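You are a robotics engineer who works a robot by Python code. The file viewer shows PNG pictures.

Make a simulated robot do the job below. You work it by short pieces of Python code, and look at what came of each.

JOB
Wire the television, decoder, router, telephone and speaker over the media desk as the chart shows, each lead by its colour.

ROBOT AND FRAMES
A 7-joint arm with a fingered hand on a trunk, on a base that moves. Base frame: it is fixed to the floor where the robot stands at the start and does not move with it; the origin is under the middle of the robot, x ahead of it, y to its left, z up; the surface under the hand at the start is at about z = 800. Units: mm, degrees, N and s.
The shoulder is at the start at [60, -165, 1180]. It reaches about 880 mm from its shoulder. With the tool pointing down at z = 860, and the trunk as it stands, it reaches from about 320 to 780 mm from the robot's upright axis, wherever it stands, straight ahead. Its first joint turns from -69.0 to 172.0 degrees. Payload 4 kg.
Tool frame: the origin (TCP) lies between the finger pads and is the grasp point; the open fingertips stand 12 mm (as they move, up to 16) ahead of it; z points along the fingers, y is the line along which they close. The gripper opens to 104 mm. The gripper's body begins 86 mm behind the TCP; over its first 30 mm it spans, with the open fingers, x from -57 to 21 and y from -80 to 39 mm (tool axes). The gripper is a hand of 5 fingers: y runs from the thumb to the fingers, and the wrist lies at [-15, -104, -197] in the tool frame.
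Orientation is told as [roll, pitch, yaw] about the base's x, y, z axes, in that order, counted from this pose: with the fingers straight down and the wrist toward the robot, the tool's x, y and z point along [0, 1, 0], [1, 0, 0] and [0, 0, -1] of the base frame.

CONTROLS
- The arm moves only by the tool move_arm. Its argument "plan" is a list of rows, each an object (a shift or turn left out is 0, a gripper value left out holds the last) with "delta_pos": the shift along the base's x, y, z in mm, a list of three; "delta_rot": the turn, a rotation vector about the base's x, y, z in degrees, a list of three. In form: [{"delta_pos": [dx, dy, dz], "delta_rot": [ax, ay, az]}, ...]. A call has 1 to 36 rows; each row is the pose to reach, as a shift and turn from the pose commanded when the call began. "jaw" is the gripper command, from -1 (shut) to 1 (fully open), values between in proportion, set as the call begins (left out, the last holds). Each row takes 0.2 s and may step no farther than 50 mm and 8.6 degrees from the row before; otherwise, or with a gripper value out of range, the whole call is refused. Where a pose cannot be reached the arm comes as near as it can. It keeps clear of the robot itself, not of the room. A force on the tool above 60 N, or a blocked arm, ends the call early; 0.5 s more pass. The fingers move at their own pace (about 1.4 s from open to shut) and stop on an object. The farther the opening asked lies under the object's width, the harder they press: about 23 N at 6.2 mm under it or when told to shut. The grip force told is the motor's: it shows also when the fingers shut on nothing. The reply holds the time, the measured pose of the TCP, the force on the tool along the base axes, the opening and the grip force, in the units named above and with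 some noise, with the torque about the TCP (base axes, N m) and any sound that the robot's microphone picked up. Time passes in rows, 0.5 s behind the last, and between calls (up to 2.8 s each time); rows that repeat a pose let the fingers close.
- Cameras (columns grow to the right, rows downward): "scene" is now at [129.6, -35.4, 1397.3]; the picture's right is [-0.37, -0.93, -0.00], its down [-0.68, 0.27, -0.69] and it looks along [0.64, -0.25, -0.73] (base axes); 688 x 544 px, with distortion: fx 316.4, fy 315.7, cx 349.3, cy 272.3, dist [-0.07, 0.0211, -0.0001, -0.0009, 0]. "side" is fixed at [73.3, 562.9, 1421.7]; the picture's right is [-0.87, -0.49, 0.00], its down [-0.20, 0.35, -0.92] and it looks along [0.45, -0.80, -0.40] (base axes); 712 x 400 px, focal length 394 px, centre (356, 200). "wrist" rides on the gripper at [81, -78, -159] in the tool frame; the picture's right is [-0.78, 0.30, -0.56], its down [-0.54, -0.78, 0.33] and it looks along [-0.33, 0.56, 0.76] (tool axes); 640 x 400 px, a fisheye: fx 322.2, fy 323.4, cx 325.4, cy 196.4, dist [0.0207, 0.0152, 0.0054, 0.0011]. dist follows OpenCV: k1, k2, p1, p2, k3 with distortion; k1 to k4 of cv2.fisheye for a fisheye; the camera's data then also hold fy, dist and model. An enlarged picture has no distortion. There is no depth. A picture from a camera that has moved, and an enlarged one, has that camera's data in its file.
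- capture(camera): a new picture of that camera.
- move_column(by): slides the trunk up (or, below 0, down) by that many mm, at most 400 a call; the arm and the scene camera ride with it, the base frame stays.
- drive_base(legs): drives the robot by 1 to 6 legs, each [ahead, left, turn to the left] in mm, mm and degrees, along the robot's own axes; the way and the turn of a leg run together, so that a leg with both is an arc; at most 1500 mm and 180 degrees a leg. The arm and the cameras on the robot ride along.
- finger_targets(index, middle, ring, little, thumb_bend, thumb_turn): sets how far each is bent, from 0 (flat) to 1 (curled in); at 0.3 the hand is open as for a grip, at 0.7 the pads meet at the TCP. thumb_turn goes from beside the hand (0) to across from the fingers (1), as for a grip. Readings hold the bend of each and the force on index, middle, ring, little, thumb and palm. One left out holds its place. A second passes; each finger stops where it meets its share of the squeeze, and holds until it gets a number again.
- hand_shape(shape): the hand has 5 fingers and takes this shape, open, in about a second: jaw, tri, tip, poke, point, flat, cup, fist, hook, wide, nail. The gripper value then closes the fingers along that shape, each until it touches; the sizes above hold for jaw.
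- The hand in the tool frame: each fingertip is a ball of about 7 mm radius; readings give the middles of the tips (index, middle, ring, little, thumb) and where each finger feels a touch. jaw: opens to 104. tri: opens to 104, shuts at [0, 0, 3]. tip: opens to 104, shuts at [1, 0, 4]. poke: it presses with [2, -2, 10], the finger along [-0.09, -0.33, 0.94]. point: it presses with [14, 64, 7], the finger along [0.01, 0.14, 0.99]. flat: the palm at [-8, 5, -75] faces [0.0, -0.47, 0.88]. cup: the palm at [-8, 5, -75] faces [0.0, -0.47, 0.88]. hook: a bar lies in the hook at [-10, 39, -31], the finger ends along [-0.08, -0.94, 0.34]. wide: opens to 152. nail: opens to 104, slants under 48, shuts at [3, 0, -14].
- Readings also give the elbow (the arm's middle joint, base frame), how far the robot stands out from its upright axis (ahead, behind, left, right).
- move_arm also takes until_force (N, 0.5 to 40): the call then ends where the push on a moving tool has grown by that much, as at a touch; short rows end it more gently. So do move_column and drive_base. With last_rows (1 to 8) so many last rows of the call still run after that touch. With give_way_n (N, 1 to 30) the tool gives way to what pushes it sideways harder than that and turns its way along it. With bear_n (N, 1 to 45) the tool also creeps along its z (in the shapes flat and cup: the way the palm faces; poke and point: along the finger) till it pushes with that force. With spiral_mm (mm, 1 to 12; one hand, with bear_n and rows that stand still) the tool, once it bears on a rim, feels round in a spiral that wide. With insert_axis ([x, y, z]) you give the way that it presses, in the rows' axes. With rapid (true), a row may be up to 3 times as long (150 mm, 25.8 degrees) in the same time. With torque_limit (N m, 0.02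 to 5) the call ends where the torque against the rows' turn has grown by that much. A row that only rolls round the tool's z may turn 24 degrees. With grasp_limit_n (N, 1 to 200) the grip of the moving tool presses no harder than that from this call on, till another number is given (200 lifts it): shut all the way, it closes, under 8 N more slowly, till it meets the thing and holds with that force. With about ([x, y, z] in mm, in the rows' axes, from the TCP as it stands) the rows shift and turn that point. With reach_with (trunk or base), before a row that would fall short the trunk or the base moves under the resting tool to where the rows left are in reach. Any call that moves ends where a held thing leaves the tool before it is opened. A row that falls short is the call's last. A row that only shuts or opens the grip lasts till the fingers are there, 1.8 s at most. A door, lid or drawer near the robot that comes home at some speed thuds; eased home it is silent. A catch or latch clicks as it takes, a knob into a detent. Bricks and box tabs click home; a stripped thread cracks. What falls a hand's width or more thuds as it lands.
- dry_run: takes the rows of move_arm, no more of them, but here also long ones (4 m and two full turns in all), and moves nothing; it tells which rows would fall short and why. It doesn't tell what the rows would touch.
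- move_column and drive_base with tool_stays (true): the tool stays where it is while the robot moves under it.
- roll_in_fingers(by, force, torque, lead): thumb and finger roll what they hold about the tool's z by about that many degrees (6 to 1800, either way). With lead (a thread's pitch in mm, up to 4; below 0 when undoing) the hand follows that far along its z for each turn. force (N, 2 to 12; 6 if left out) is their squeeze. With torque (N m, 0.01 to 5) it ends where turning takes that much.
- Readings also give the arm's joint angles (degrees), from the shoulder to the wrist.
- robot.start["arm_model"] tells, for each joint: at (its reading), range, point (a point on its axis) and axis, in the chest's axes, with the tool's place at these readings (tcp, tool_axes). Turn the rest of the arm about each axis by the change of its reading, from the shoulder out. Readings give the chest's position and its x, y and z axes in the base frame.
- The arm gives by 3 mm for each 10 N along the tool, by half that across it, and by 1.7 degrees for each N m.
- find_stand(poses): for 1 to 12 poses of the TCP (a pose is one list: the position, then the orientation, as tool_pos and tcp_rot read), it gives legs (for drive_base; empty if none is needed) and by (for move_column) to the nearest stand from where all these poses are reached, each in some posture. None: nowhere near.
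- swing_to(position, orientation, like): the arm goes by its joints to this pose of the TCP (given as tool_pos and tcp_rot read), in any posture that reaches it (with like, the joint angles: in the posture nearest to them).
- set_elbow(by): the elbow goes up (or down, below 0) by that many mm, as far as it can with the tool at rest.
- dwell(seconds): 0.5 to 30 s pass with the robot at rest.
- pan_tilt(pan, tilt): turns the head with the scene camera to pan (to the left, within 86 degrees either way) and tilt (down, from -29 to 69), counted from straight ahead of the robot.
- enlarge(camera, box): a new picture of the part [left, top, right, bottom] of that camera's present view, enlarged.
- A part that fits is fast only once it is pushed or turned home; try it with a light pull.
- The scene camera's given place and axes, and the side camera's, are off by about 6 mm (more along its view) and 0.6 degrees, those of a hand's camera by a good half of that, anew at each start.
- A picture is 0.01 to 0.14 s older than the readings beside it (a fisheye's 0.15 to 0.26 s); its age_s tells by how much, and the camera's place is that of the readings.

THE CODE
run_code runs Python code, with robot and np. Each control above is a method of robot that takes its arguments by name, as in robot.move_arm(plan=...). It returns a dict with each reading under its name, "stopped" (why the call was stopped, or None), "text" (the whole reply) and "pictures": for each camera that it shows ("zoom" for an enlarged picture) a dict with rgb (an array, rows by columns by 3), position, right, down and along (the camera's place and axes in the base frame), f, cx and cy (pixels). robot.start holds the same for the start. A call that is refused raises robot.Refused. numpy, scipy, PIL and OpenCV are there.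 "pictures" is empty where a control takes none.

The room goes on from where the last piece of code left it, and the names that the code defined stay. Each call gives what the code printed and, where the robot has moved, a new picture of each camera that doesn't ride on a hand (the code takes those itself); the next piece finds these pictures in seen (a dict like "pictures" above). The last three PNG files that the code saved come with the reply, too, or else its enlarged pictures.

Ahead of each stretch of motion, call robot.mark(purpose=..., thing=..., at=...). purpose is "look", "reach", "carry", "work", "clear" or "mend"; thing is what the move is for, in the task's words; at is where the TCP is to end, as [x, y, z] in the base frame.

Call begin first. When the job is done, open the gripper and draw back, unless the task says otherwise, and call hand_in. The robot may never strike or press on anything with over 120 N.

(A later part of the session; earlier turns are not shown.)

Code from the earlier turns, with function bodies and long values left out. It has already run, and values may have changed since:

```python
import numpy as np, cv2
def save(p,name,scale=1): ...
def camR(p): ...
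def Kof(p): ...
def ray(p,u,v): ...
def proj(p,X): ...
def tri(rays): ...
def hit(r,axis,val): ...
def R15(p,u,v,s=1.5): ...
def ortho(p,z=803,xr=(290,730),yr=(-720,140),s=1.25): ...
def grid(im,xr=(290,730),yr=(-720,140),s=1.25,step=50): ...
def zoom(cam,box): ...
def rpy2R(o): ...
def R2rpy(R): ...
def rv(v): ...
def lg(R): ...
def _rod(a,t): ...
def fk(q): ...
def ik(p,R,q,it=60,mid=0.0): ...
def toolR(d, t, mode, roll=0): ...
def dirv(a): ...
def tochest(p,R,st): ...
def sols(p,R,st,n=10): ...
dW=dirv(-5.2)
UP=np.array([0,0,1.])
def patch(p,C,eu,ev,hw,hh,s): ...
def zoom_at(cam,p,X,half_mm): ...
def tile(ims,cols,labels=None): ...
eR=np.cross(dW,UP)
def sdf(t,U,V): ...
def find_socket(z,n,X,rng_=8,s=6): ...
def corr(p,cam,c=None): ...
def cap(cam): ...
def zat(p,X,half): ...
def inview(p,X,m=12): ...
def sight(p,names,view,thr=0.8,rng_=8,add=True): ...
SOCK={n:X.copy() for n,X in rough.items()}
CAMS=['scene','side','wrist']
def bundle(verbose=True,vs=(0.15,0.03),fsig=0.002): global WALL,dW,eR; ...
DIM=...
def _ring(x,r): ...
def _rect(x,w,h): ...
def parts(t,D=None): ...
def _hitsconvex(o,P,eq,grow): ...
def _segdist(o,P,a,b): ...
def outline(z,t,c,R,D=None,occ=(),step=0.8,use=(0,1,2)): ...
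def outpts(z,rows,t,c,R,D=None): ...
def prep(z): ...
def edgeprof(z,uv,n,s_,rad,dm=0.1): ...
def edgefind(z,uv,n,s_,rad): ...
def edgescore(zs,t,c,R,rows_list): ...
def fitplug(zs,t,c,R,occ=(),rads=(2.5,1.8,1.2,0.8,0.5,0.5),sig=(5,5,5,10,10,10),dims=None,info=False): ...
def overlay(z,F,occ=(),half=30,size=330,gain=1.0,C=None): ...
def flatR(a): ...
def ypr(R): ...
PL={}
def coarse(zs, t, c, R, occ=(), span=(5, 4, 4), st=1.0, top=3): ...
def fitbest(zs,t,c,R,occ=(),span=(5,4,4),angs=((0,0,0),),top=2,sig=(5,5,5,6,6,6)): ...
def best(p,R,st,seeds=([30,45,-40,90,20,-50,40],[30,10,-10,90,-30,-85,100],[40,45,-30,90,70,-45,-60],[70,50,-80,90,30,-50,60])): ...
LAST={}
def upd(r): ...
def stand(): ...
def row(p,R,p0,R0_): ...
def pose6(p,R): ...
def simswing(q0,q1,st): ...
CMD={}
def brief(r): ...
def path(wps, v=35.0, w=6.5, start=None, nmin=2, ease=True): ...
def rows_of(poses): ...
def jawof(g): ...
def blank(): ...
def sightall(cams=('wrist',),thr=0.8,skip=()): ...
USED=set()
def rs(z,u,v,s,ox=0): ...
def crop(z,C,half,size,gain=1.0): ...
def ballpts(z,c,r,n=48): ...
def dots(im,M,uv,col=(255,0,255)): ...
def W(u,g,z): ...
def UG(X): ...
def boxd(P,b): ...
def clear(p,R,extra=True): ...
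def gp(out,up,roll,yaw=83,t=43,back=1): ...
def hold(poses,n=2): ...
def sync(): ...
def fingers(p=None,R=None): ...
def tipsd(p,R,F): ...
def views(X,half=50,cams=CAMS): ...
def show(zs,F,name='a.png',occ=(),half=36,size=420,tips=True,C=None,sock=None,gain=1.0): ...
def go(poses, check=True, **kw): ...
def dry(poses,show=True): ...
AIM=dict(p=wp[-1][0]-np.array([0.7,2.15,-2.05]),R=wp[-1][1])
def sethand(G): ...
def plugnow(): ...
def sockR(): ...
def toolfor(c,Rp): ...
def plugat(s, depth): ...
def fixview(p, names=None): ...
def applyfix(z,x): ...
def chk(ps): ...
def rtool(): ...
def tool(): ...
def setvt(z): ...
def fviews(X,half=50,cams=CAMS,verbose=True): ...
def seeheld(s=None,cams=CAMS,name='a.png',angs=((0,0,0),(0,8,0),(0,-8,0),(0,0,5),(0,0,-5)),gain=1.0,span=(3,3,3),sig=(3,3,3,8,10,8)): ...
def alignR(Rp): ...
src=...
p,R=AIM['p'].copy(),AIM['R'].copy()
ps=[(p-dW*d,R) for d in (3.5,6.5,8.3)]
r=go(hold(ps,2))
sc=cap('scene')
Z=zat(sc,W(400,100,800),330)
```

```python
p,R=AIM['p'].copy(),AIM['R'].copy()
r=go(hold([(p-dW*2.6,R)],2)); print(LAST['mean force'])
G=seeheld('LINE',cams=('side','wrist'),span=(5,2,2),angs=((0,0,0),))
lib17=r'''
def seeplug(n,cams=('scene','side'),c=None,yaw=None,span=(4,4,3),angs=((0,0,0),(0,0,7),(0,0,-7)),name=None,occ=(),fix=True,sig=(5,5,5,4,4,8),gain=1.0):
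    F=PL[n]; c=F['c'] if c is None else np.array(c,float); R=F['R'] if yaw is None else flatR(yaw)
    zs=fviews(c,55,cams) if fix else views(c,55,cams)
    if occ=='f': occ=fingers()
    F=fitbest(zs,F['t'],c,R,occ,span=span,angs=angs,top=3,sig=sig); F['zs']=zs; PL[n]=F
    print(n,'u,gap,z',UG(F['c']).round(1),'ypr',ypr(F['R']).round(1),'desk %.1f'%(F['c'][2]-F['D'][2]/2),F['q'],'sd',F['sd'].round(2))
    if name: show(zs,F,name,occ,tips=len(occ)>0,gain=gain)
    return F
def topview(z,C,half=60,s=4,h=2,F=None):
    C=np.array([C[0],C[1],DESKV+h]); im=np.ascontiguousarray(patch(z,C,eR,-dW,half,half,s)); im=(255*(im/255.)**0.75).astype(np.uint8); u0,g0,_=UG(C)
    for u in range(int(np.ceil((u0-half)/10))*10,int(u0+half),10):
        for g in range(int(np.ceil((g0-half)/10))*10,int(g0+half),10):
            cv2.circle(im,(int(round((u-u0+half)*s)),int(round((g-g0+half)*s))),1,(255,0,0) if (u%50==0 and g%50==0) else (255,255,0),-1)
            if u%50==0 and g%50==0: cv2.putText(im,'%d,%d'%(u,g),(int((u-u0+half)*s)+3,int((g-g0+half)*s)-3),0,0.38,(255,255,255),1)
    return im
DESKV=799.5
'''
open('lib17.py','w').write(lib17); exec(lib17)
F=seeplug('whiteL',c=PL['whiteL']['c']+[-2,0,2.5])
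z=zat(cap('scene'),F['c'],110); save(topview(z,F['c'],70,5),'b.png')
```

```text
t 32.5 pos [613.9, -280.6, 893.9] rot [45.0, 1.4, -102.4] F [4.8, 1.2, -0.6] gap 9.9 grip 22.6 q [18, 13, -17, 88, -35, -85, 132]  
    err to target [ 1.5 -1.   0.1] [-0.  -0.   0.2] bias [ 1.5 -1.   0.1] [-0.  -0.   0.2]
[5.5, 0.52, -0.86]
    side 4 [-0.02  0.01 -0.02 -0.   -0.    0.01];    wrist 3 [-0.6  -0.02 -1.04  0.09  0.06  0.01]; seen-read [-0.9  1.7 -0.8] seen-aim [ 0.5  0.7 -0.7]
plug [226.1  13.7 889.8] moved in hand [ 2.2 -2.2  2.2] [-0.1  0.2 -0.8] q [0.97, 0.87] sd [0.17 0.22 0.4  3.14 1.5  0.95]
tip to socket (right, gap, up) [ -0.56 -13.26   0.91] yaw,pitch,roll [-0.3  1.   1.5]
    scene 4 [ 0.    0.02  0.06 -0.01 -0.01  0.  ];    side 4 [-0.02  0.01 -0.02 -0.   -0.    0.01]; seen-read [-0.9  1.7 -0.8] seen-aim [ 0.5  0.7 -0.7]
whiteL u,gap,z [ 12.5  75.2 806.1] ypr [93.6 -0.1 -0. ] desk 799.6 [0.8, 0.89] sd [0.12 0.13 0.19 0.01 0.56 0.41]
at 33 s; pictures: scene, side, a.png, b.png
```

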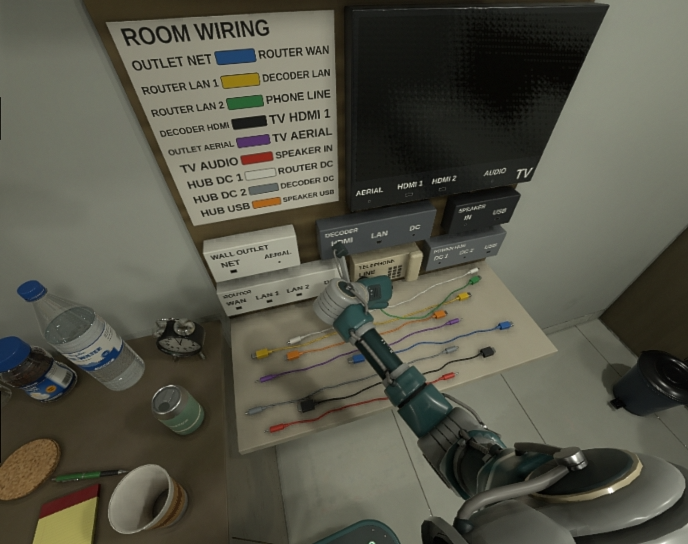

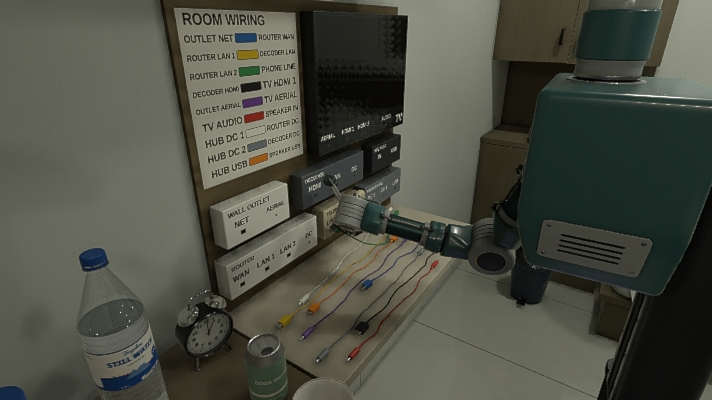

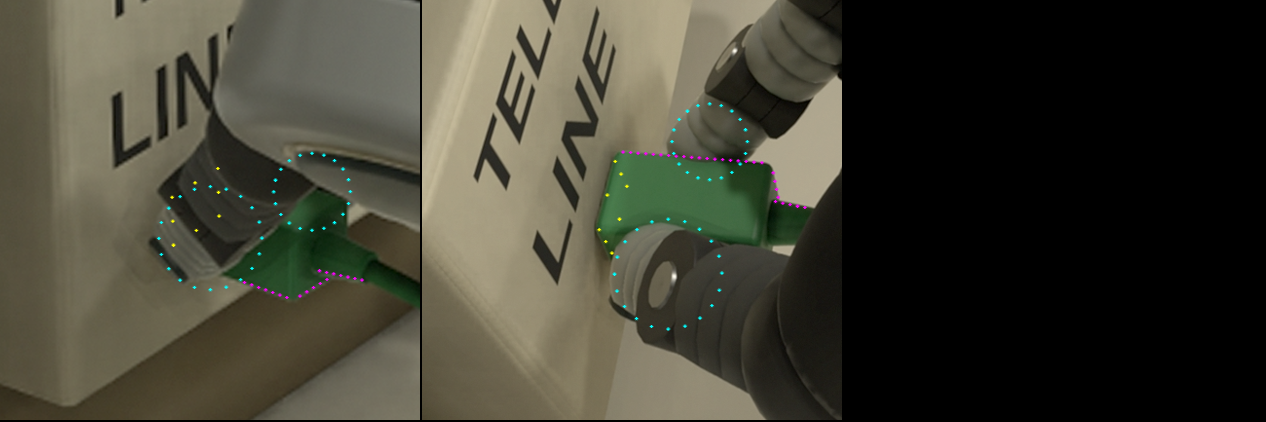

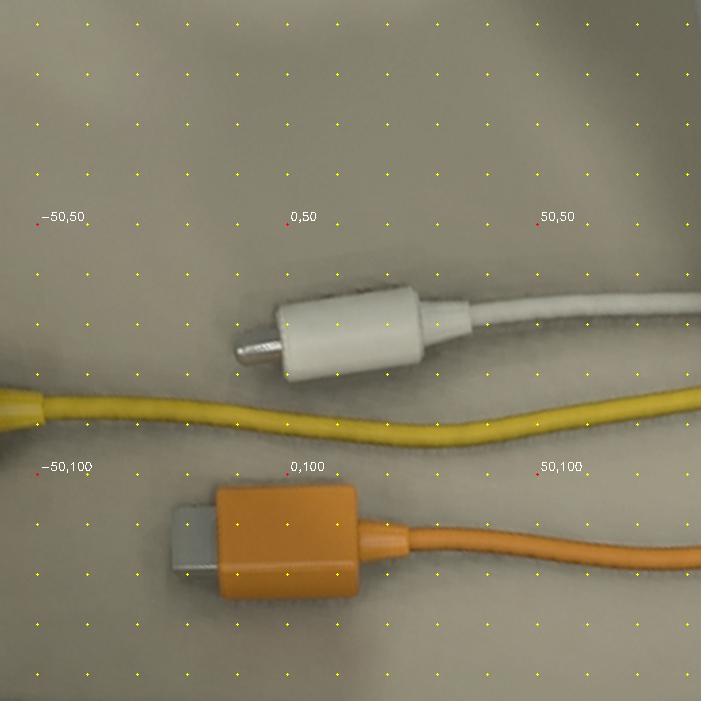

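```python
USED.add('LINE'); DESK=799.6
lib18=r'''
def tipmid(): FT=np.array(LAST['fingertips']); return FT
def grasp_pose(F,mode,t=42,roll=2.,back=3.,up=0.,side=0.,yaw=None):
    # pinch centre on the plug's axis, `back` behind the body's middle; thumb ball `up` over the desk contact
    a=ypr(F['R'])[0] if yaw is None else yaw
    R=toolR(dirv(a),t,mode,roll if mode=='A' else -roll); c=F['c']-F['R'][:,0]*back+R[:,1]*side
    p=c-R@np.array([0.3,-0.9,3.4]); th=p+R@np.array([-0.2,-20,3.5]); p[2]+=DESK+9.1+up-th[2]
    return p,R
def retreat(d=35):
    p,R=AIM['p'],AIM['R']; return (p+(UP*0.75-dW*0.66)*d,R)
'''
open('lib18.py','w').write(lib18); exec(lib18)
F=PL['whiteL']
robot.mark(purpose='clear',thing='green lead, left plug',at=retreat()[0].round().tolist())
CMD.update(AIM)
go([(AIM['p'],AIM['R'])],jaw=jawof(23))
hv=grasp_pose(F,'A',up=16,side=3,yaw=92)
robot.mark(purpose='reach',thing='white lead, left plug',at=hv[0].round().tolist())
wp=[retreat(40),(W(120,85,925),toolR(dirv(35),43,'A')),(hv[0]+UP*35,toolR(dirv(85),42,'A')),hv]
ps=path(wp); chk(ps)
go(hold(ps,2))
F=seeplug('whiteL',cams=CAMS,occ='f',name='a.png'); p,R=tool(); print(tipsd(p,R,F),clear(p,R),UG(p+R@np.array(LAST['fingertips'][4])))
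save(zat(cap('scene'),W(280,80,830),220),'b.png',1.3)
```

```text
t 35.1 pos [614.1, -278.8, 894.2] rot [45.0, 1.4, -102.6] F [-0.3, -0.6, 0.8] gap 22.6 grip 0.1 q [18, 12, -17, 88, -35, -85, 132]  
    err to target [1.7 0.8 0.4] [-0.  0.  0.] bias [1.7 0.8 0.4] [-0.  0.  0.]
rows 19 min clearance (18.5, 'plugLINE') desk 26.9
t 39.6 pos [578.0, -66.8, 827.8] rot [42.0, 2.0, 1.8] F [0.1, -0.1, 0.7] gap 22.9 grip 0.1 q [40, 42, -70, 80, 74, -18, 37]  
    err to target [ 0.5 -1.3  1.1] [-0.   0.  -0.2] bias [ 0.5 -1.3  1.1] [-0.  -0.  -0.2]
    scene 7 [-0.04  0.03  0.04 -0.   -0.01 -0.  ];    side 7 [ 0.06  0.01  0.11 -0.   -0.01 -0.  ];    wrist 4 [ 0.15 -1.04 -0.5   0.01  0.03 -0.02]; seen-read [ 0.8 -0.1 -1.4] seen-aim [ 1.3 -1.4 -0.4]
whiteL u,gap,z [ 12.5  75.1 806. ] ypr [93.7 -0.2 -0. ] desk 799.5 [0.94, 0.92, 0.94] sd [0.06 0.1  0.16 0.01 0.59 0.38]
[16.4, 16.5, 8.9, 16.4] (23.7, 'router', 26.6) [ 18.57818796  89.54317342 824.68904462]
at 40 s; pictures: scene, side, a.png, b.png
```

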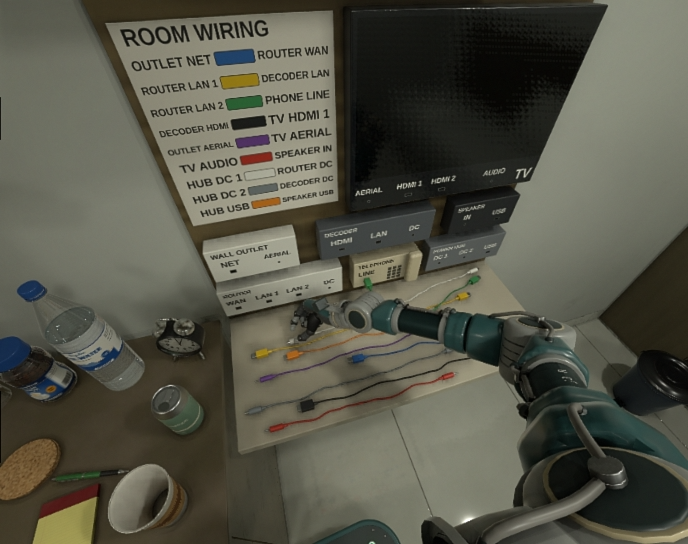

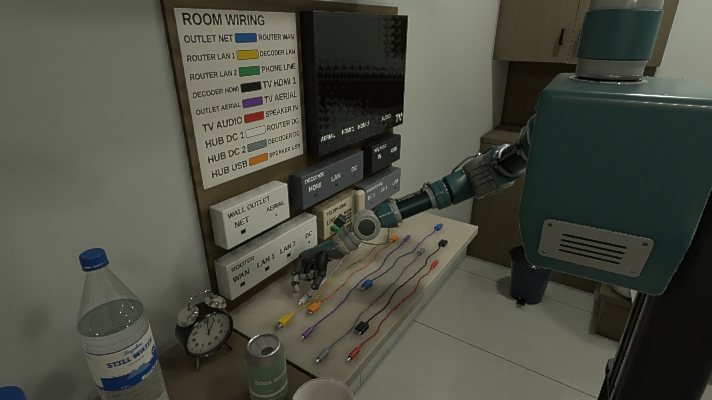

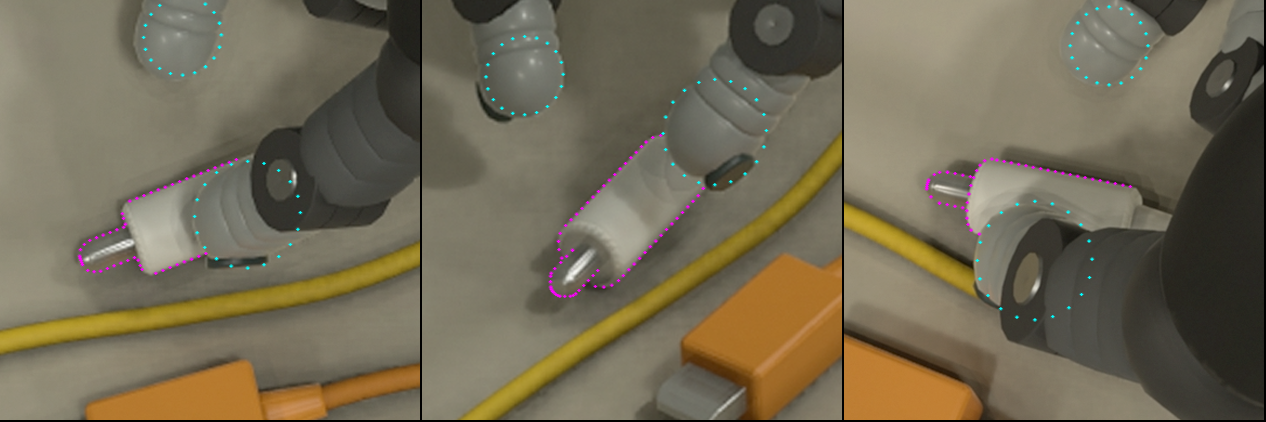

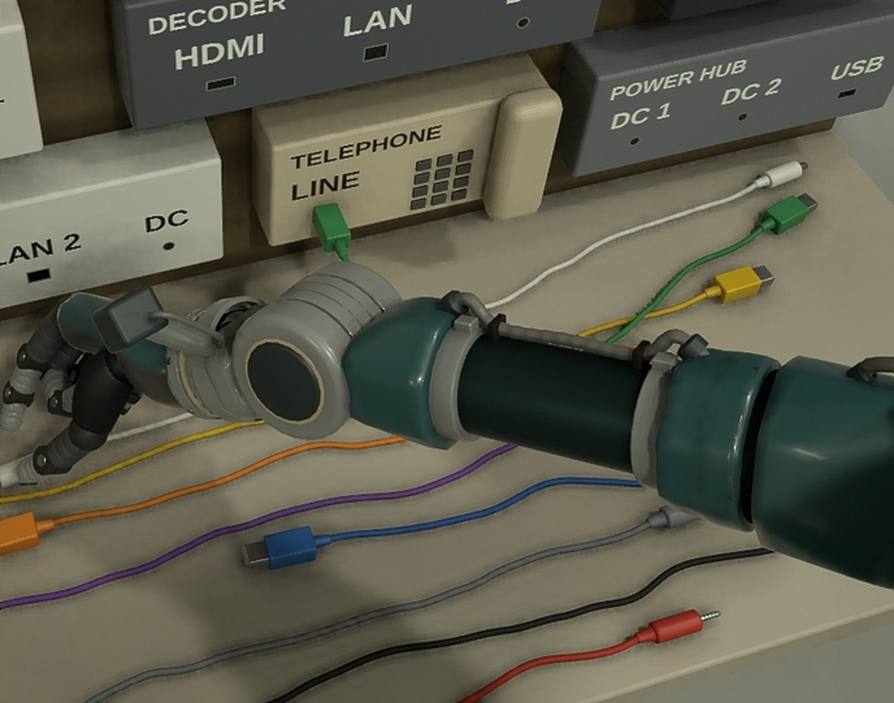

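```python
p,R=sync(); th=p+R@np.array(LAST['fingertips'][4])
def viath(u,g,h): return (p+W(u,g,DESK+h)-th,R)
ps=[viath(17,89.8,18),viath(16.5,88.5,13.5),viath(16.3,85,12),viath(16.3,82.5,10.5),viath(16.3,82.3,9.3)]
go(hold(ps,1),until_force=4); print(LAST['finger forces'],LAST.get('touch'))
F=seeplug('whiteL',cams=CAMS,occ='f',name='a.png',c=F['c']+dW*7); p,R=tool(); print(tipsd(p,R,F),clear(p,R),UG(p+R@np.array(LAST['fingertips'][4])))
```

```text
t 41.0 pos [584.8, -65.0, 812.4] rot [42.1, 2.0, 1.8] F [1.5, -0.4, 2.2] gap 22.6 grip 0.0 q [41, 40, -72, 75, 80, -16, 31]  
    err to target [-1.4  0.3  1.8] [0.1 0.2 0.1] bias [-0.1 -1.2  1.5] [ 0.1  0.  -0.2]
[1.5, 0.1, 0.1, 0.0, 0.1, 0.1] [[-5.0, 18.4, 10.6], None, None, None, None]
    scene 7 [-0.    0.01  0.05 -0.    0.   -0.  ];    side 7 [ 0.06  0.01  0.11  0.   -0.01 -0.  ];    wrist 4 [-1.49 -0.35 -0.4   0.01  0.02  0.01]; seen-read [ 0.  1. -1.] seen-aim [-0.1 -0.2  0.5]
whiteL u,gap,z [ 11.6  70.9 806. ] ypr [90.9 -0.1 -0. ] desk 799.5 [0.89, 0.88, 0.94] sd [0.06 0.09 0.13 0.01 0.54 0.38]
[11.5, 1.8, -1.5, 1.5] (17.9, 'router', 11.6) [ 15.15737422  83.81580874 809.7716509 ]
at 41 s; pictures: scene, side, a.png
```

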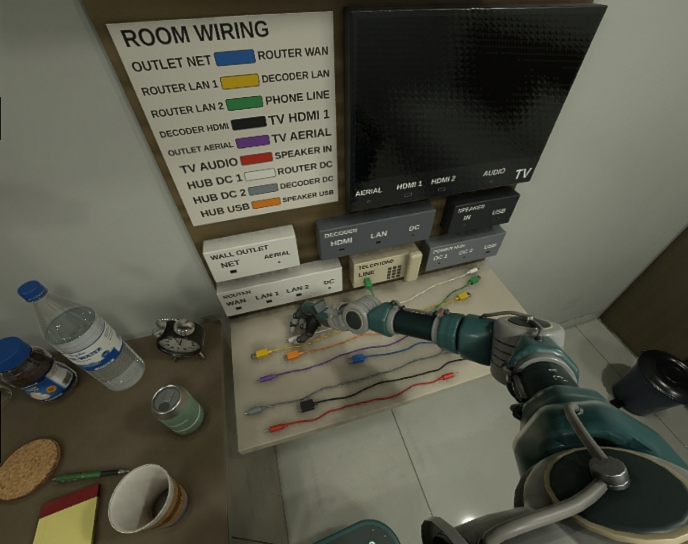

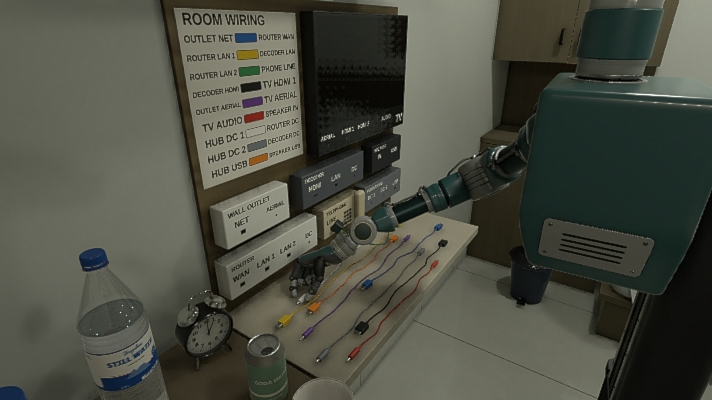

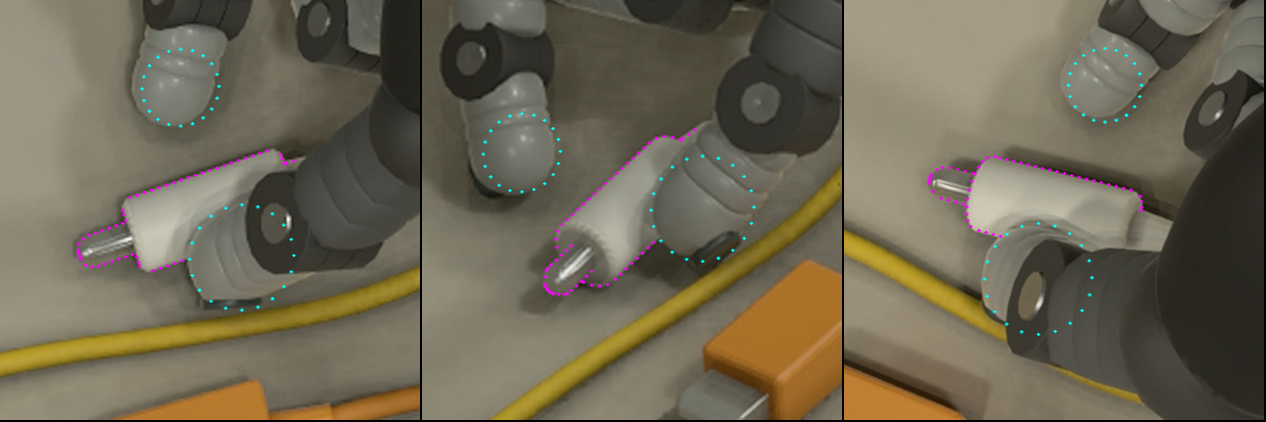

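```python
src=open('lib18.py').read().replace("t=42,roll=2.","t=42,roll=0.6"); open('lib18.py','w').write(src); exec(src)
lib19=r'''
def close_on(n,cams=CAMS,name='a.png',shift=None,gain=1.0):
    CMD.update(AIM); go([(AIM['p'],AIM['R'])]*2,jaw=-1); FT=np.array(LAST['fingertips']); print(LAST['finger forces'],FT[0],FT[4])
    F=PL[n]; zs=fviews(F['c'],50,cams); p,R=tool(); m=p+R@((FT[0]+FT[4])/2+[0,0.4,0]); c=F['c']+R[:,1]*((m-F['c'])@R[:,1]); occ=fingers()
    G=fitbest(zs,F['t'],c,F['R'],occ,span=(3,3,2),angs=((0,0,0),(0,0,6),(0,0,-6)),top=3,sig=(3,3,3,5,5,6)); sethand(G)
    print('held',UG(G['c']).round(1),ypr(G['R']).round(1),G['q'],'pinch in plug frame',(G['R'].T@(m-G['c'])).round(1),'skew',ypr(G['R'].T@np.array([np.cross(UP,R[:,1])*np.sign(np.cross(UP,R[:,1])@G['R'][:,0]),R[:,1],UP]).T)[0].round(1))
    show(zs,G,name,occ,gain=gain); return G
'''
open('lib19.py','w').write(lib19); exec(lib19)
robot.mark(purpose='carry',thing='white lead, left plug',at=(SOCK['RDC']-17*dW).round().tolist())
G=close_on('whiteL')
c,Rp=plugnow()
for rl in (0,10,20):
    Rs=sockR()@rv([rl,0,0])
    wp=[toolfor(c+UP*18,Rp),toolfor(W(45,78,860),flatR(65)),toolfor(W(115,62,887),flatR(12)@rv([rl,0,0])),toolfor(plugat('RDC',-8),Rs)]
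    ps=path(wp); chk(ps); dry(ps); print(best(*ps[-1],stand()))
```

```text
t 42.4 pos [584.9, -64.7, 812.2] rot [42.1, 2.0, 1.8] F [-0.1, 0.5, 2.7] gap 7.1 grip 22.7 q [41, 39, -72, 75, 80, -16, 31]  
    err to target [-0.  -0.9  1.3] [ 0.1  0.  -0.2] bias [-0.  -0.9  1.3] [ 0.1  0.  -0.2]
[20.8, 0.0, 0.1, 0.0, 21.2, 0.1] [1.8 8.8 4.1] [ -0.1 -10.1   1.6]
    scene 7 [ 0.02  0.03  0.09 -0.    0.01  0.  ];    side 7 [ 0.06  0.01  0.11  0.   -0.01 -0.  ];    wrist 4 [-0.79 -0.11 -0.16 -0.01  0.03  0.  ]; seen-read [ 0.2  0.4 -1.4] seen-aim [ 0.1 -0.5 -0.1]
held [ 10.9  64.6 806.1] [92.5 -0.7 -0. ] [0.91, 0.92, 0.93] pinch in plug frame [-2.5 -0.6  3.2] skew -0.8
rows 18 min clearance (17.6, 'router') desk 27.5
dry: 18 every row is in reach
(20, array([ 14.,  -3., -14.,  91., -47., -82., 123.]), array([ 160., -140., -324.]))
rows 18 min clearance (17.6, 'router') desk 27.7
dry: 18 every row is in reach
(21, array([ 13.,  -2., -10.,  94., -37., -81., 122.]), array([ 157., -145., -325.]))
rows 18 min clearance (17.6, 'router') desk 28.2
dry: 18 every row is in reach
(22, array([ 13.,  -1.,  -7.,  97., -26., -81., 122.]), array([ 155., -153., -326.]))
at 42 s; pictures: scene, side, a.png
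```

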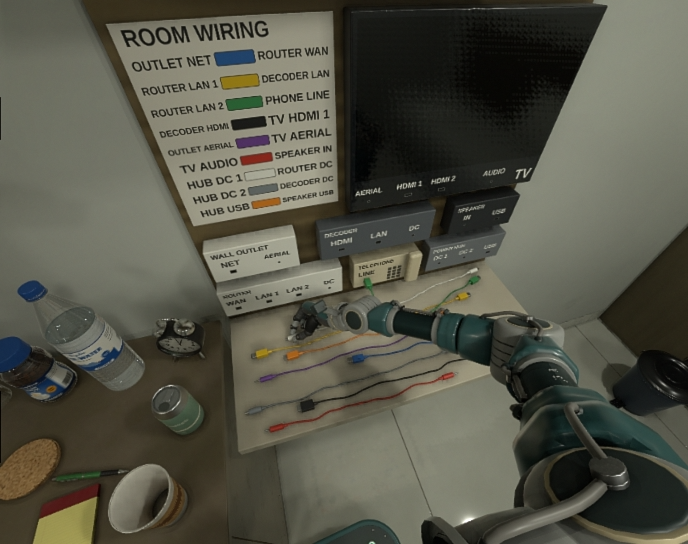

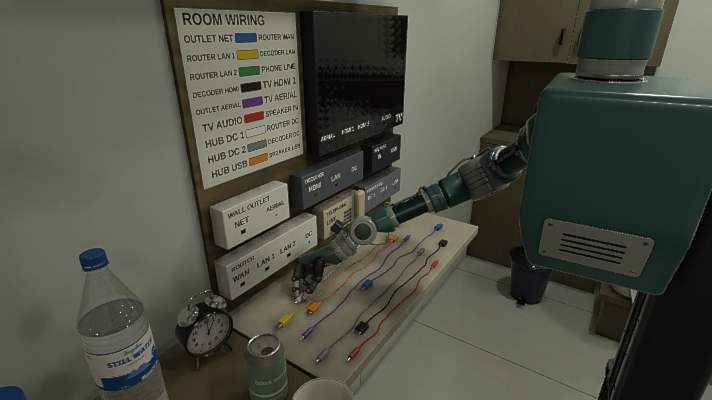

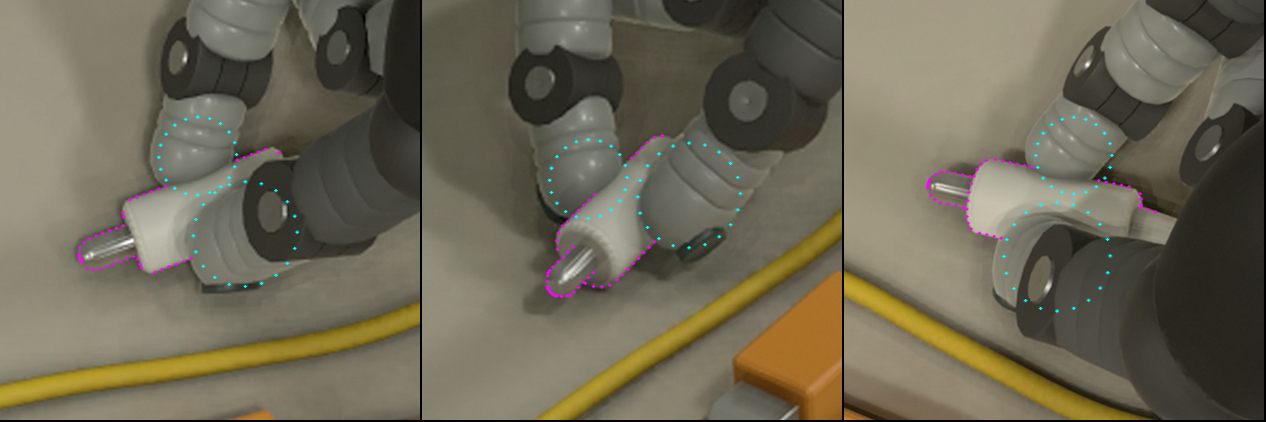

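```python
CMD.update(AIM)
go(hold(path([(AIM['p']+UP*18,AIM['R'])],v=8),1)); print(LAST['finger forces'],LAST['fingertips'][0],LAST['fingertips'][4],LAST.get('touch'))
G=seeheld(); p,R=tool(); FT=np.array(LAST['fingertips']); print((G['R'].T@(p+R@((FT[0]+FT[4])/2)-G['c'])).round(1),ypr(G['R']))
```

```text
t 43.9 pos [584.7, -64.6, 828.4] rot [42.1, 2.0, 1.8] F [0.0, -1.0, -0.5] gap 5.0 grip 10.5 q [41, 41, -71, 78, 75, -18, 36]  
    err to target [-0.2 -0.8 -0.5] [ 0.1  0.  -0.2] bias [-0.2 -0.8 -0.5] [ 0.1  0.  -0.2]
[8.8, 0.1, 0.1, 0.0, 8.7, 0.1] [0.9, 9.8, 4.2] [0.0, -10.9, 3.2] [[-0.6, 6.1, 5.8], None, None, None, [-0.6, -5.6, 4.5]]
    scene 7 [-0.01  0.04  0.05 -0.01  0.   -0.  ];    side 7 [ 0.06  0.01  0.12  0.   -0.01 -0.  ];    wrist 4 [ 0.02 -0.02 -1.01 -0.03  0.09 -0.04]; seen-read [ 0.6  0.7 -0.3] seen-aim [ 0.3 -0.  -0.8]
plug [ 10.6  63.9 821.5] moved in hand [-0.3 -0.5 -1.9] [ 0.   0.  -1.4] q [0.85, 0.84, 0.89] sd [0.08 0.14 0.22 0.01 0.74 0.5 ]
[-1.9  0.2  4.1] [91.10839899 -0.66523014 -0.13365164]
at 44 s; pictures: scene, side, a.png
```

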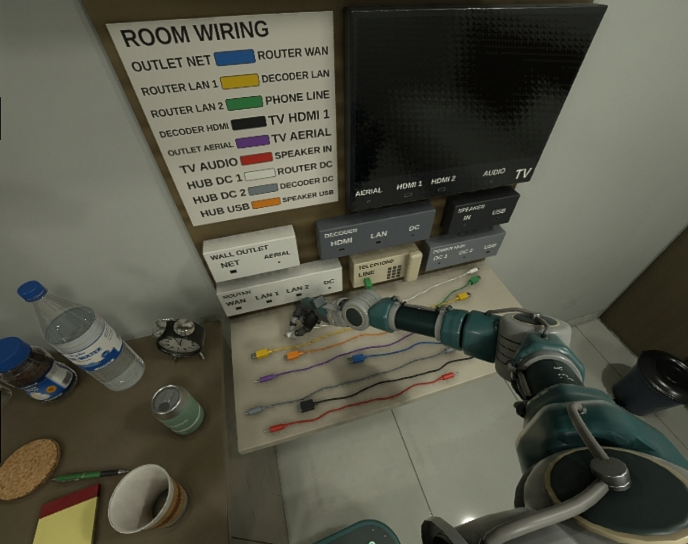

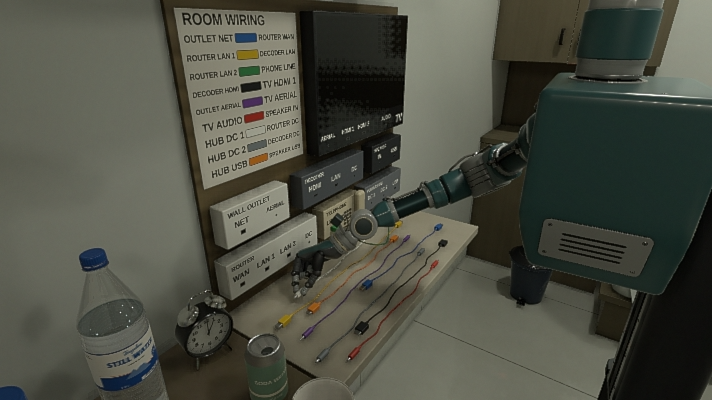

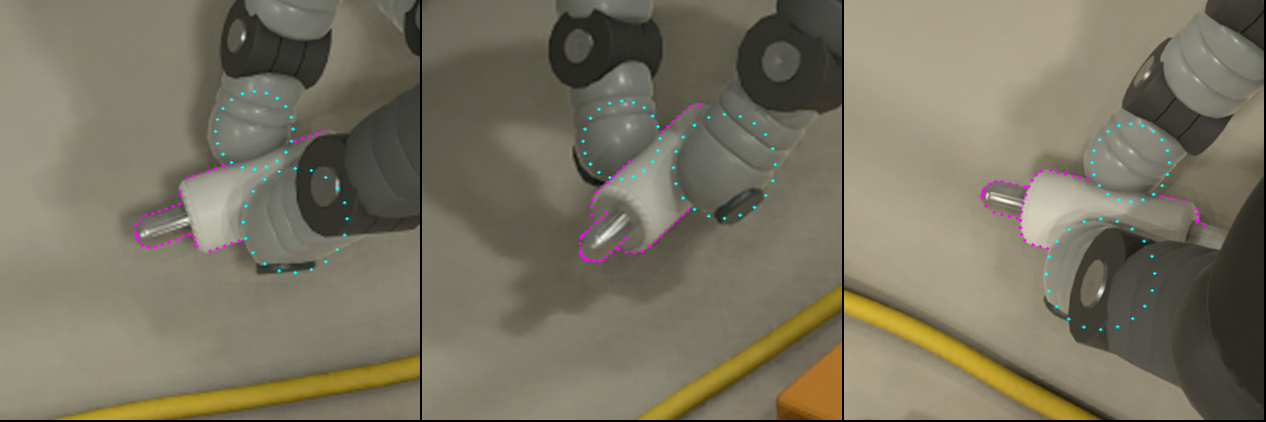

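```python
sethand(G); c,Rp=plugnow(); CMD.update(AIM)
wp=[toolfor(W(45,76,860),flatR(65)),toolfor(W(115,60,887),flatR(12)),toolfor(plugat('RDC',-8),sockR())]
ps=path(wp); chk(ps); go(hold(ps,2)); print(LAST['finger forces'],LAST['fingertips'][0],LAST['fingertips'][4],LAST.get('touch'))
G=seeheld('RDC')
```

```text
rows 17 min clearance (21.4, 'router') desk 34.4
t 48.2 pos [603.5, -177.2, 897.8] rot [42.8, 2.0, -94.2] F [0.1, -0.3, 0.2] gap 6.4 grip 10.4 q [20, 12, -31, 92, -32, -92, 134]  
    err to target [0.3 0.6 1.9] [ 0.  -0.1 -0. ] bias [0.3 0.6 1.9] [ 0.  -0.1 -0. ]
[8.8, 0.1, 0.0, 0.0, 9.0, 0.1] [1.0, 8.6, 4.0] [0.0, -10.0, 2.7] [[-0.4, 4.9, 5.6], None, None, None, [-1.3, -6.1, 3.5]]
    scene 6 [-0.03  0.02  0.07 -0.   -0.   -0.  ];    side 6 [ 0.02  0.02  0.05  0.   -0.    0.  ];    wrist 3 [ 1.16 -0.31 -1.37  0.04  0.04 -0.12]; seen-read [-2.1  0.1 -1.7] seen-aim [-1.8  0.7  0.2]
plug [126.5  32.1 888.9] moved in hand [ 0.7 -0.2 -0.7] [ 0.2 -3.7  3.1] q [0.67, 0.9] sd [0.11 0.16 0.18 0.01 0.52 0.5 ]
tip to socket (right, gap, up) [-1.55  9.26  0.96] yaw,pitch,roll [ 3.1  3.5 -0.1]
at 48 s; pictures: scene, side, a.png
```

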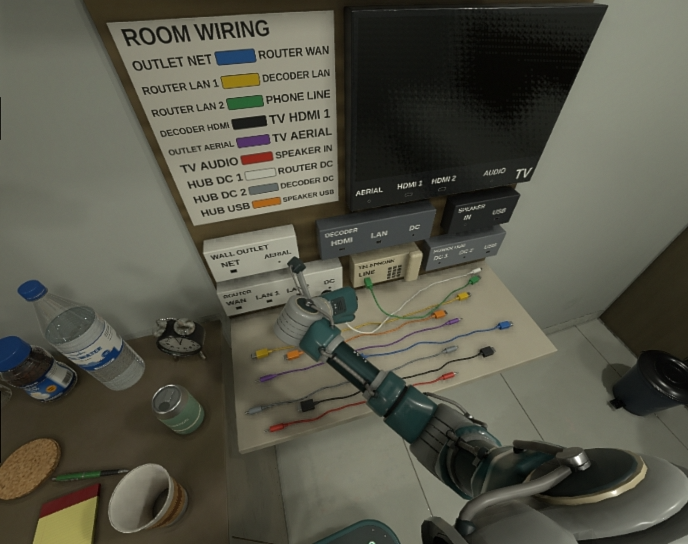

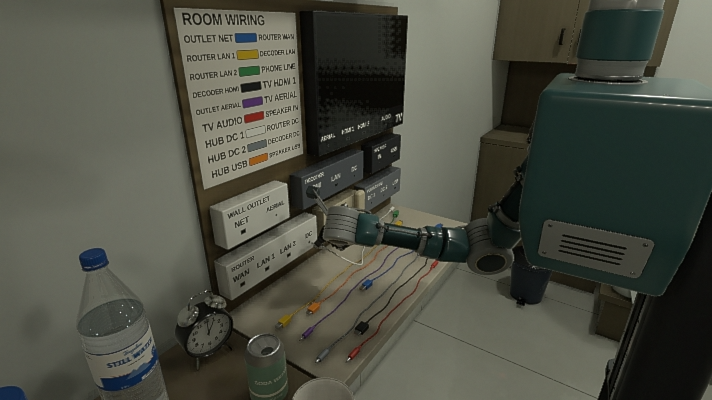

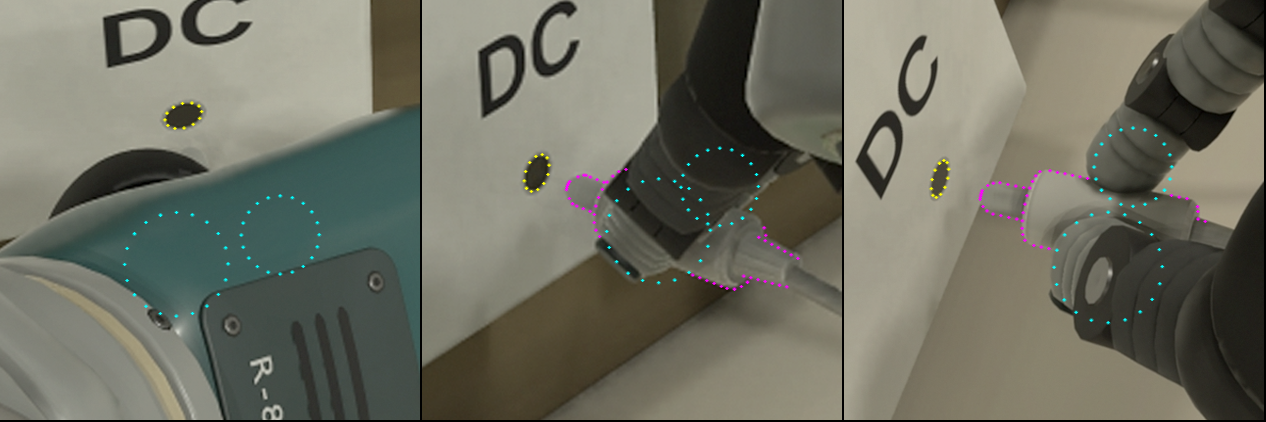

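```python
lib20=r'''
def align(s,G,depth=-1.5,cams=CAMS,name='a.png',gain=1.0):
    sethand(G); Rs=alignR(G['R']); tg=toolfor(plugat(s,depth),Rs)
    robot.mark(purpose='work',thing=THING[0]+' into '+SNAME[s],at=toolfor(plugat(s,DIM[G['t']][3]),Rs)[0].round().tolist())
    sync(); go(hold(path([tg],v=5,w=2.5),1))
    return seeheld(s,cams=cams,name=name,gain=gain,angs=((0,0,0),(0,3,0),(0,-3,0)),span=(2,2,2),sig=(1,1,1,2,2,2))
THING=['']
SNAME=dict(NET='outlet NET',OAER='outlet AERIAL',WAN='router WAN',LAN1='router LAN 1',LAN2='router LAN 2',RDC='router DC',DHDMI='decoder HDMI',DLAN='decoder LAN',DDC='decoder DC',TAER='TV AERIAL',THDMI1='TV HDMI 1',TAUD='TV AUDIO',SIN='speaker IN',SUSB='speaker USB',LINE='telephone LINE',DC1='hub DC 1',DC2='hub DC 2',HUSB='hub USB')
def tipoff(s,G):
    D=DIM[G['t']]; return UG(G['c']+G['R'][:,0]*(D[0]/2+D[3]))-UG(SOCK[s])
def push(s,G,extra=7.,lim=14,k=1.0,step=3.0):
    sethand(G); o=tipoff(s,G); p,R=sync(); lat=-(eR*o[0]+UP*o[2])*k; D=DIM[G['t']]; tot=o[1]+D[3]+extra
    ds=[min(o[1]*0.4,0.6)]+list(np.linspace(0,tot,int(np.ceil(tot/step))+1)[1:])
    r=go(hold([(p+lat+dW*d,R) for d in ds],2),until_force=lim); print('mean',LAST.get('mean force'),LAST['finger forces'],LAST['fingertips'][0],LAST['fingertips'][4])
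    return r
def seein(s,cams=CAMS,name='a.png',gain=1.0): return seeheld(s,cams=cams,name=name,span=(6,2,2),angs=((0,0,0),),gain=gain,sig=(5,2,2,3,3,3))
'''
open('lib20.py','w').write(lib20); exec(lib20)
THING[0]='white lead, plug'
G=align('RDC',G,cams=('side','wrist')); print(LAST['fingertips'][0],LAST['fingertips'][4])
```

```text
t 49.2 pos [610.8, -179.3, 896.1] rot [39.1, 2.1, -97.5] F [0.1, 0.4, -0.7] gap 6.4 grip 10.6 q [23, 9, -29, 88, -31, -95, 132]  
    err to target [ 1.3 -1.5 -0.8] [ 0.3 -0.1 -0.1] bias [-0.5 -0.8 -0.6] [ 0.2  0.1 -0.1]
    side 6 [-0.01  0.    0.05 -0.   -0.    0.  ];    wrist 1 [ 1.56  0.48  0.59 -0.01  0.02  0.01]; seen-read [-1.   0.9 -1.1] seen-aim [-1.5  0.1 -1.7]
plug [126.8  24.3 888.7] moved in hand [-0.3  0.5  1.3] [-0.  -1.6  0.3] q [0.44, 0.89] sd [0.11 0.15 0.2  0.01 0.51 0.47]
tip to socket (right, gap, up) [-0.03  1.44 -0.01] yaw,pitch,roll [0.1 1.6 0.2]
[1.0, 8.6, 4.0] [0.0, -10.0, 2.7]
at 49 s; pictures: scene, side, a.png
```

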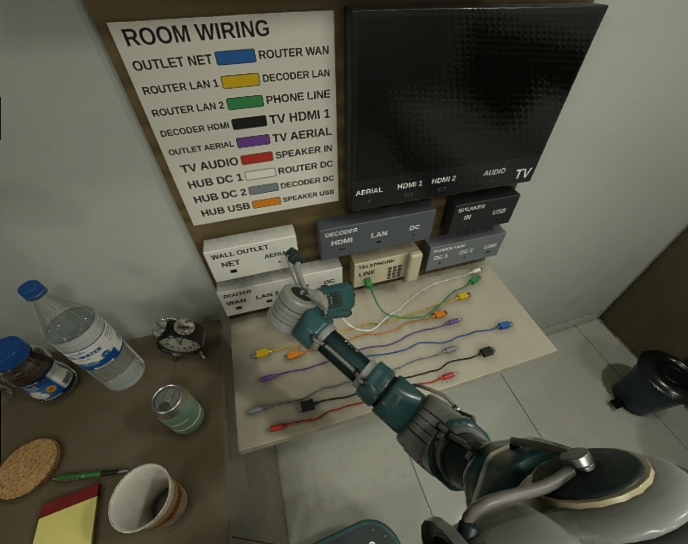

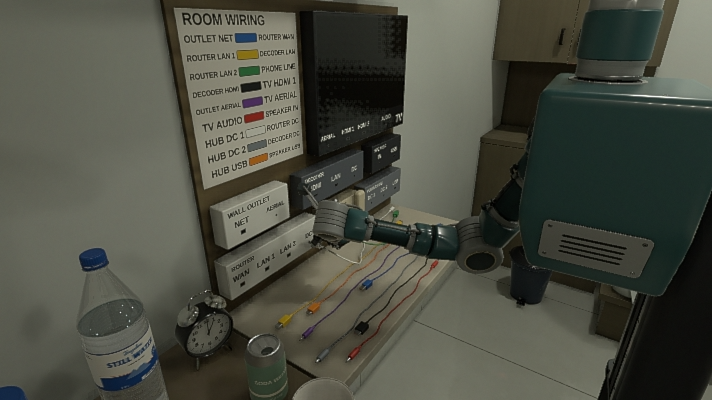

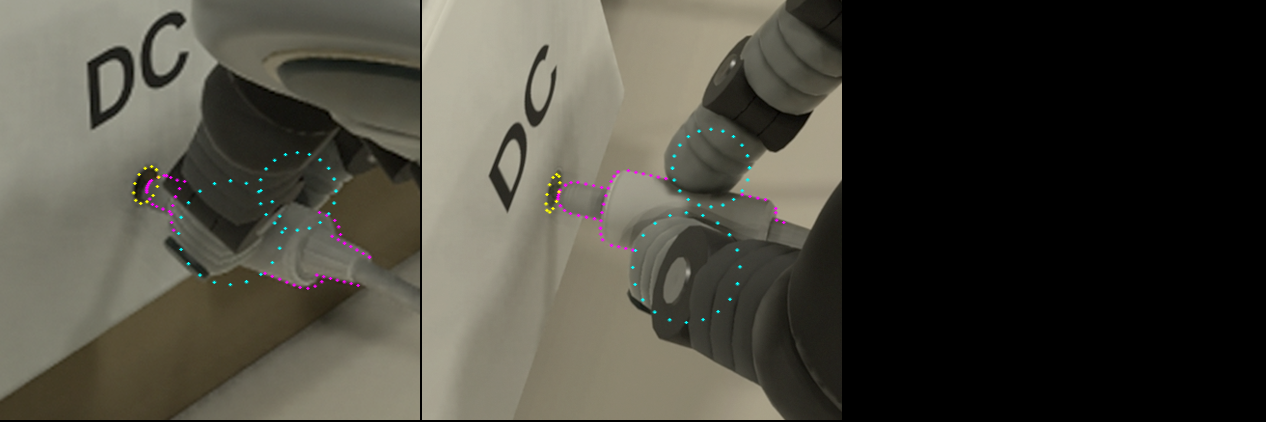

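```python
r=push('RDC',G,extra=6.5); G=seein('RDC',cams=('side','wrist'))
```

```text
t 51.2 pos [623.8, -180.6, 900.7] rot [39.2, 2.3, -97.7] F [-9.5, -1.1, 7.9] gap 4.4 grip 23.1 q [26, 8, -29, 84, -31, -94, 132]  
    err to target [-2.9 -0.8  5.7] [ 0.3 -0.2 -0.2] bias [-4.4 -0.7  4. ] [ 0.4 -0.  -0.3]
mean [-8.91, -0.55, 7.47] [19.3, 0.0, 0.1, 0.0, 18.4, 0.0] [2.5, 5.0, 2.4] [-0.7, -4.3, 0.7]
    side 6 [-0.    0.01  0.01 -0.   -0.    0.  ];    wrist 2 [-0.02 -0.05 -1.17 -0.01 -0.01  0.02]; seen-read [-0.6  0.7 -1. ] seen-aim [-5. -0.  3.]
plug [124.7  14.9 891.9] moved in hand [-4.1  2.6 -1.5] [ 0.  -1.  -0.1] q [0.28, 0.48] sd [0.22 0.41 0.48 0.01 1.72 1.93]
tip to socket (right, gap, up) [-2.06 -7.96  3.61] yaw,pitch,roll [-0.   2.7  0.2]
at 51 s; pictures: scene, side, a.png
```

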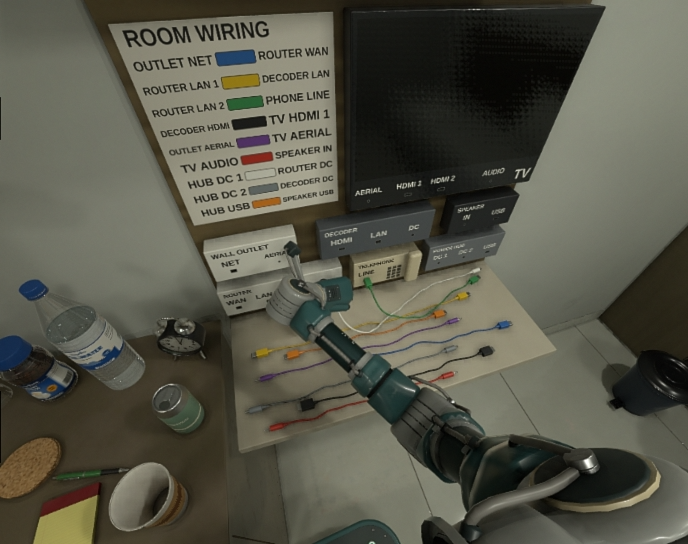

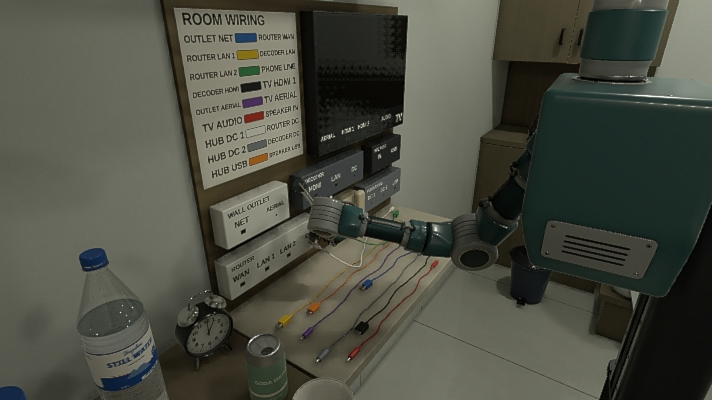

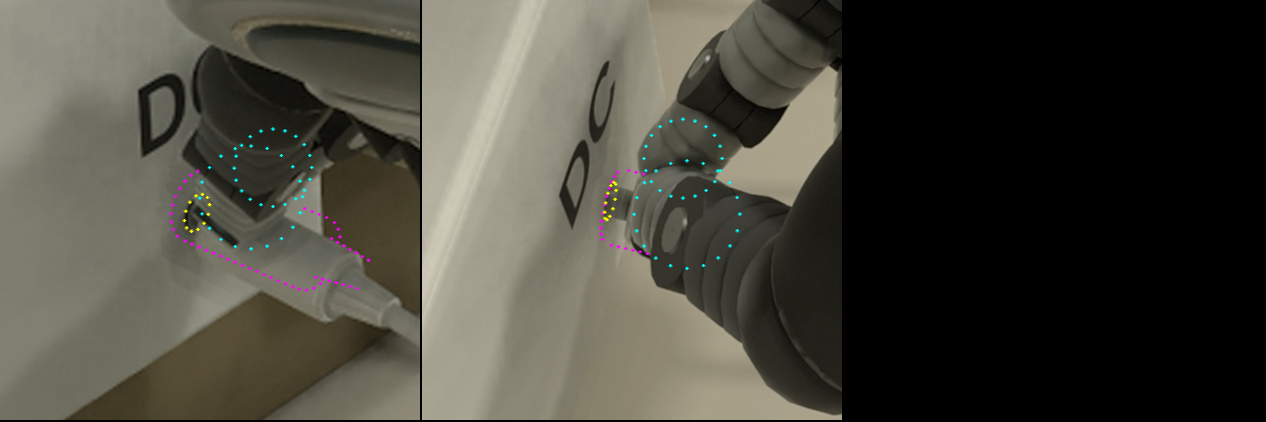

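```python
zs=G['zs']; occ=fingers()
R1=sockR()@rv([0,-10,0]); c1=SOCK['RDC']-R1[:,0]*18.5
G2=fitbest(zs,'dc',c1,R1,occ,span=(3,1,1),angs=((0,0,0),(0,4,0),(0,-4,0),(0,0,5),(0,0,-5)),top=3,sig=(3,1,1,5,5,5))
print(UG(G2['c']).round(1),tipoff('RDC',G2).round(1),ypr(sockR().T@G2['R']).round(1),G2['q'])
p,R=tool(); FT=np.array(LAST['fingertips']); print(UG(p+R@FT[0]).round(1),UG(p+R@FT[4]).round(1),LAST.get('touch'))
show(zs,G2,'a.png',occ,sock='RDC',half=28,size=560)
```

```text
[127.7  17.3 885.8] [-0.  -5.3  0.4] [ 2.4  9.8 -0.4] [0.68, 0.96]
[132.9  12.3 899.3] [123.4  15.4 898.9] [[-2.2, 4.6, 7.7], None, None, None, [-3.9, -2.4, 6.6]]
at 51 s; pictures: a.png
```

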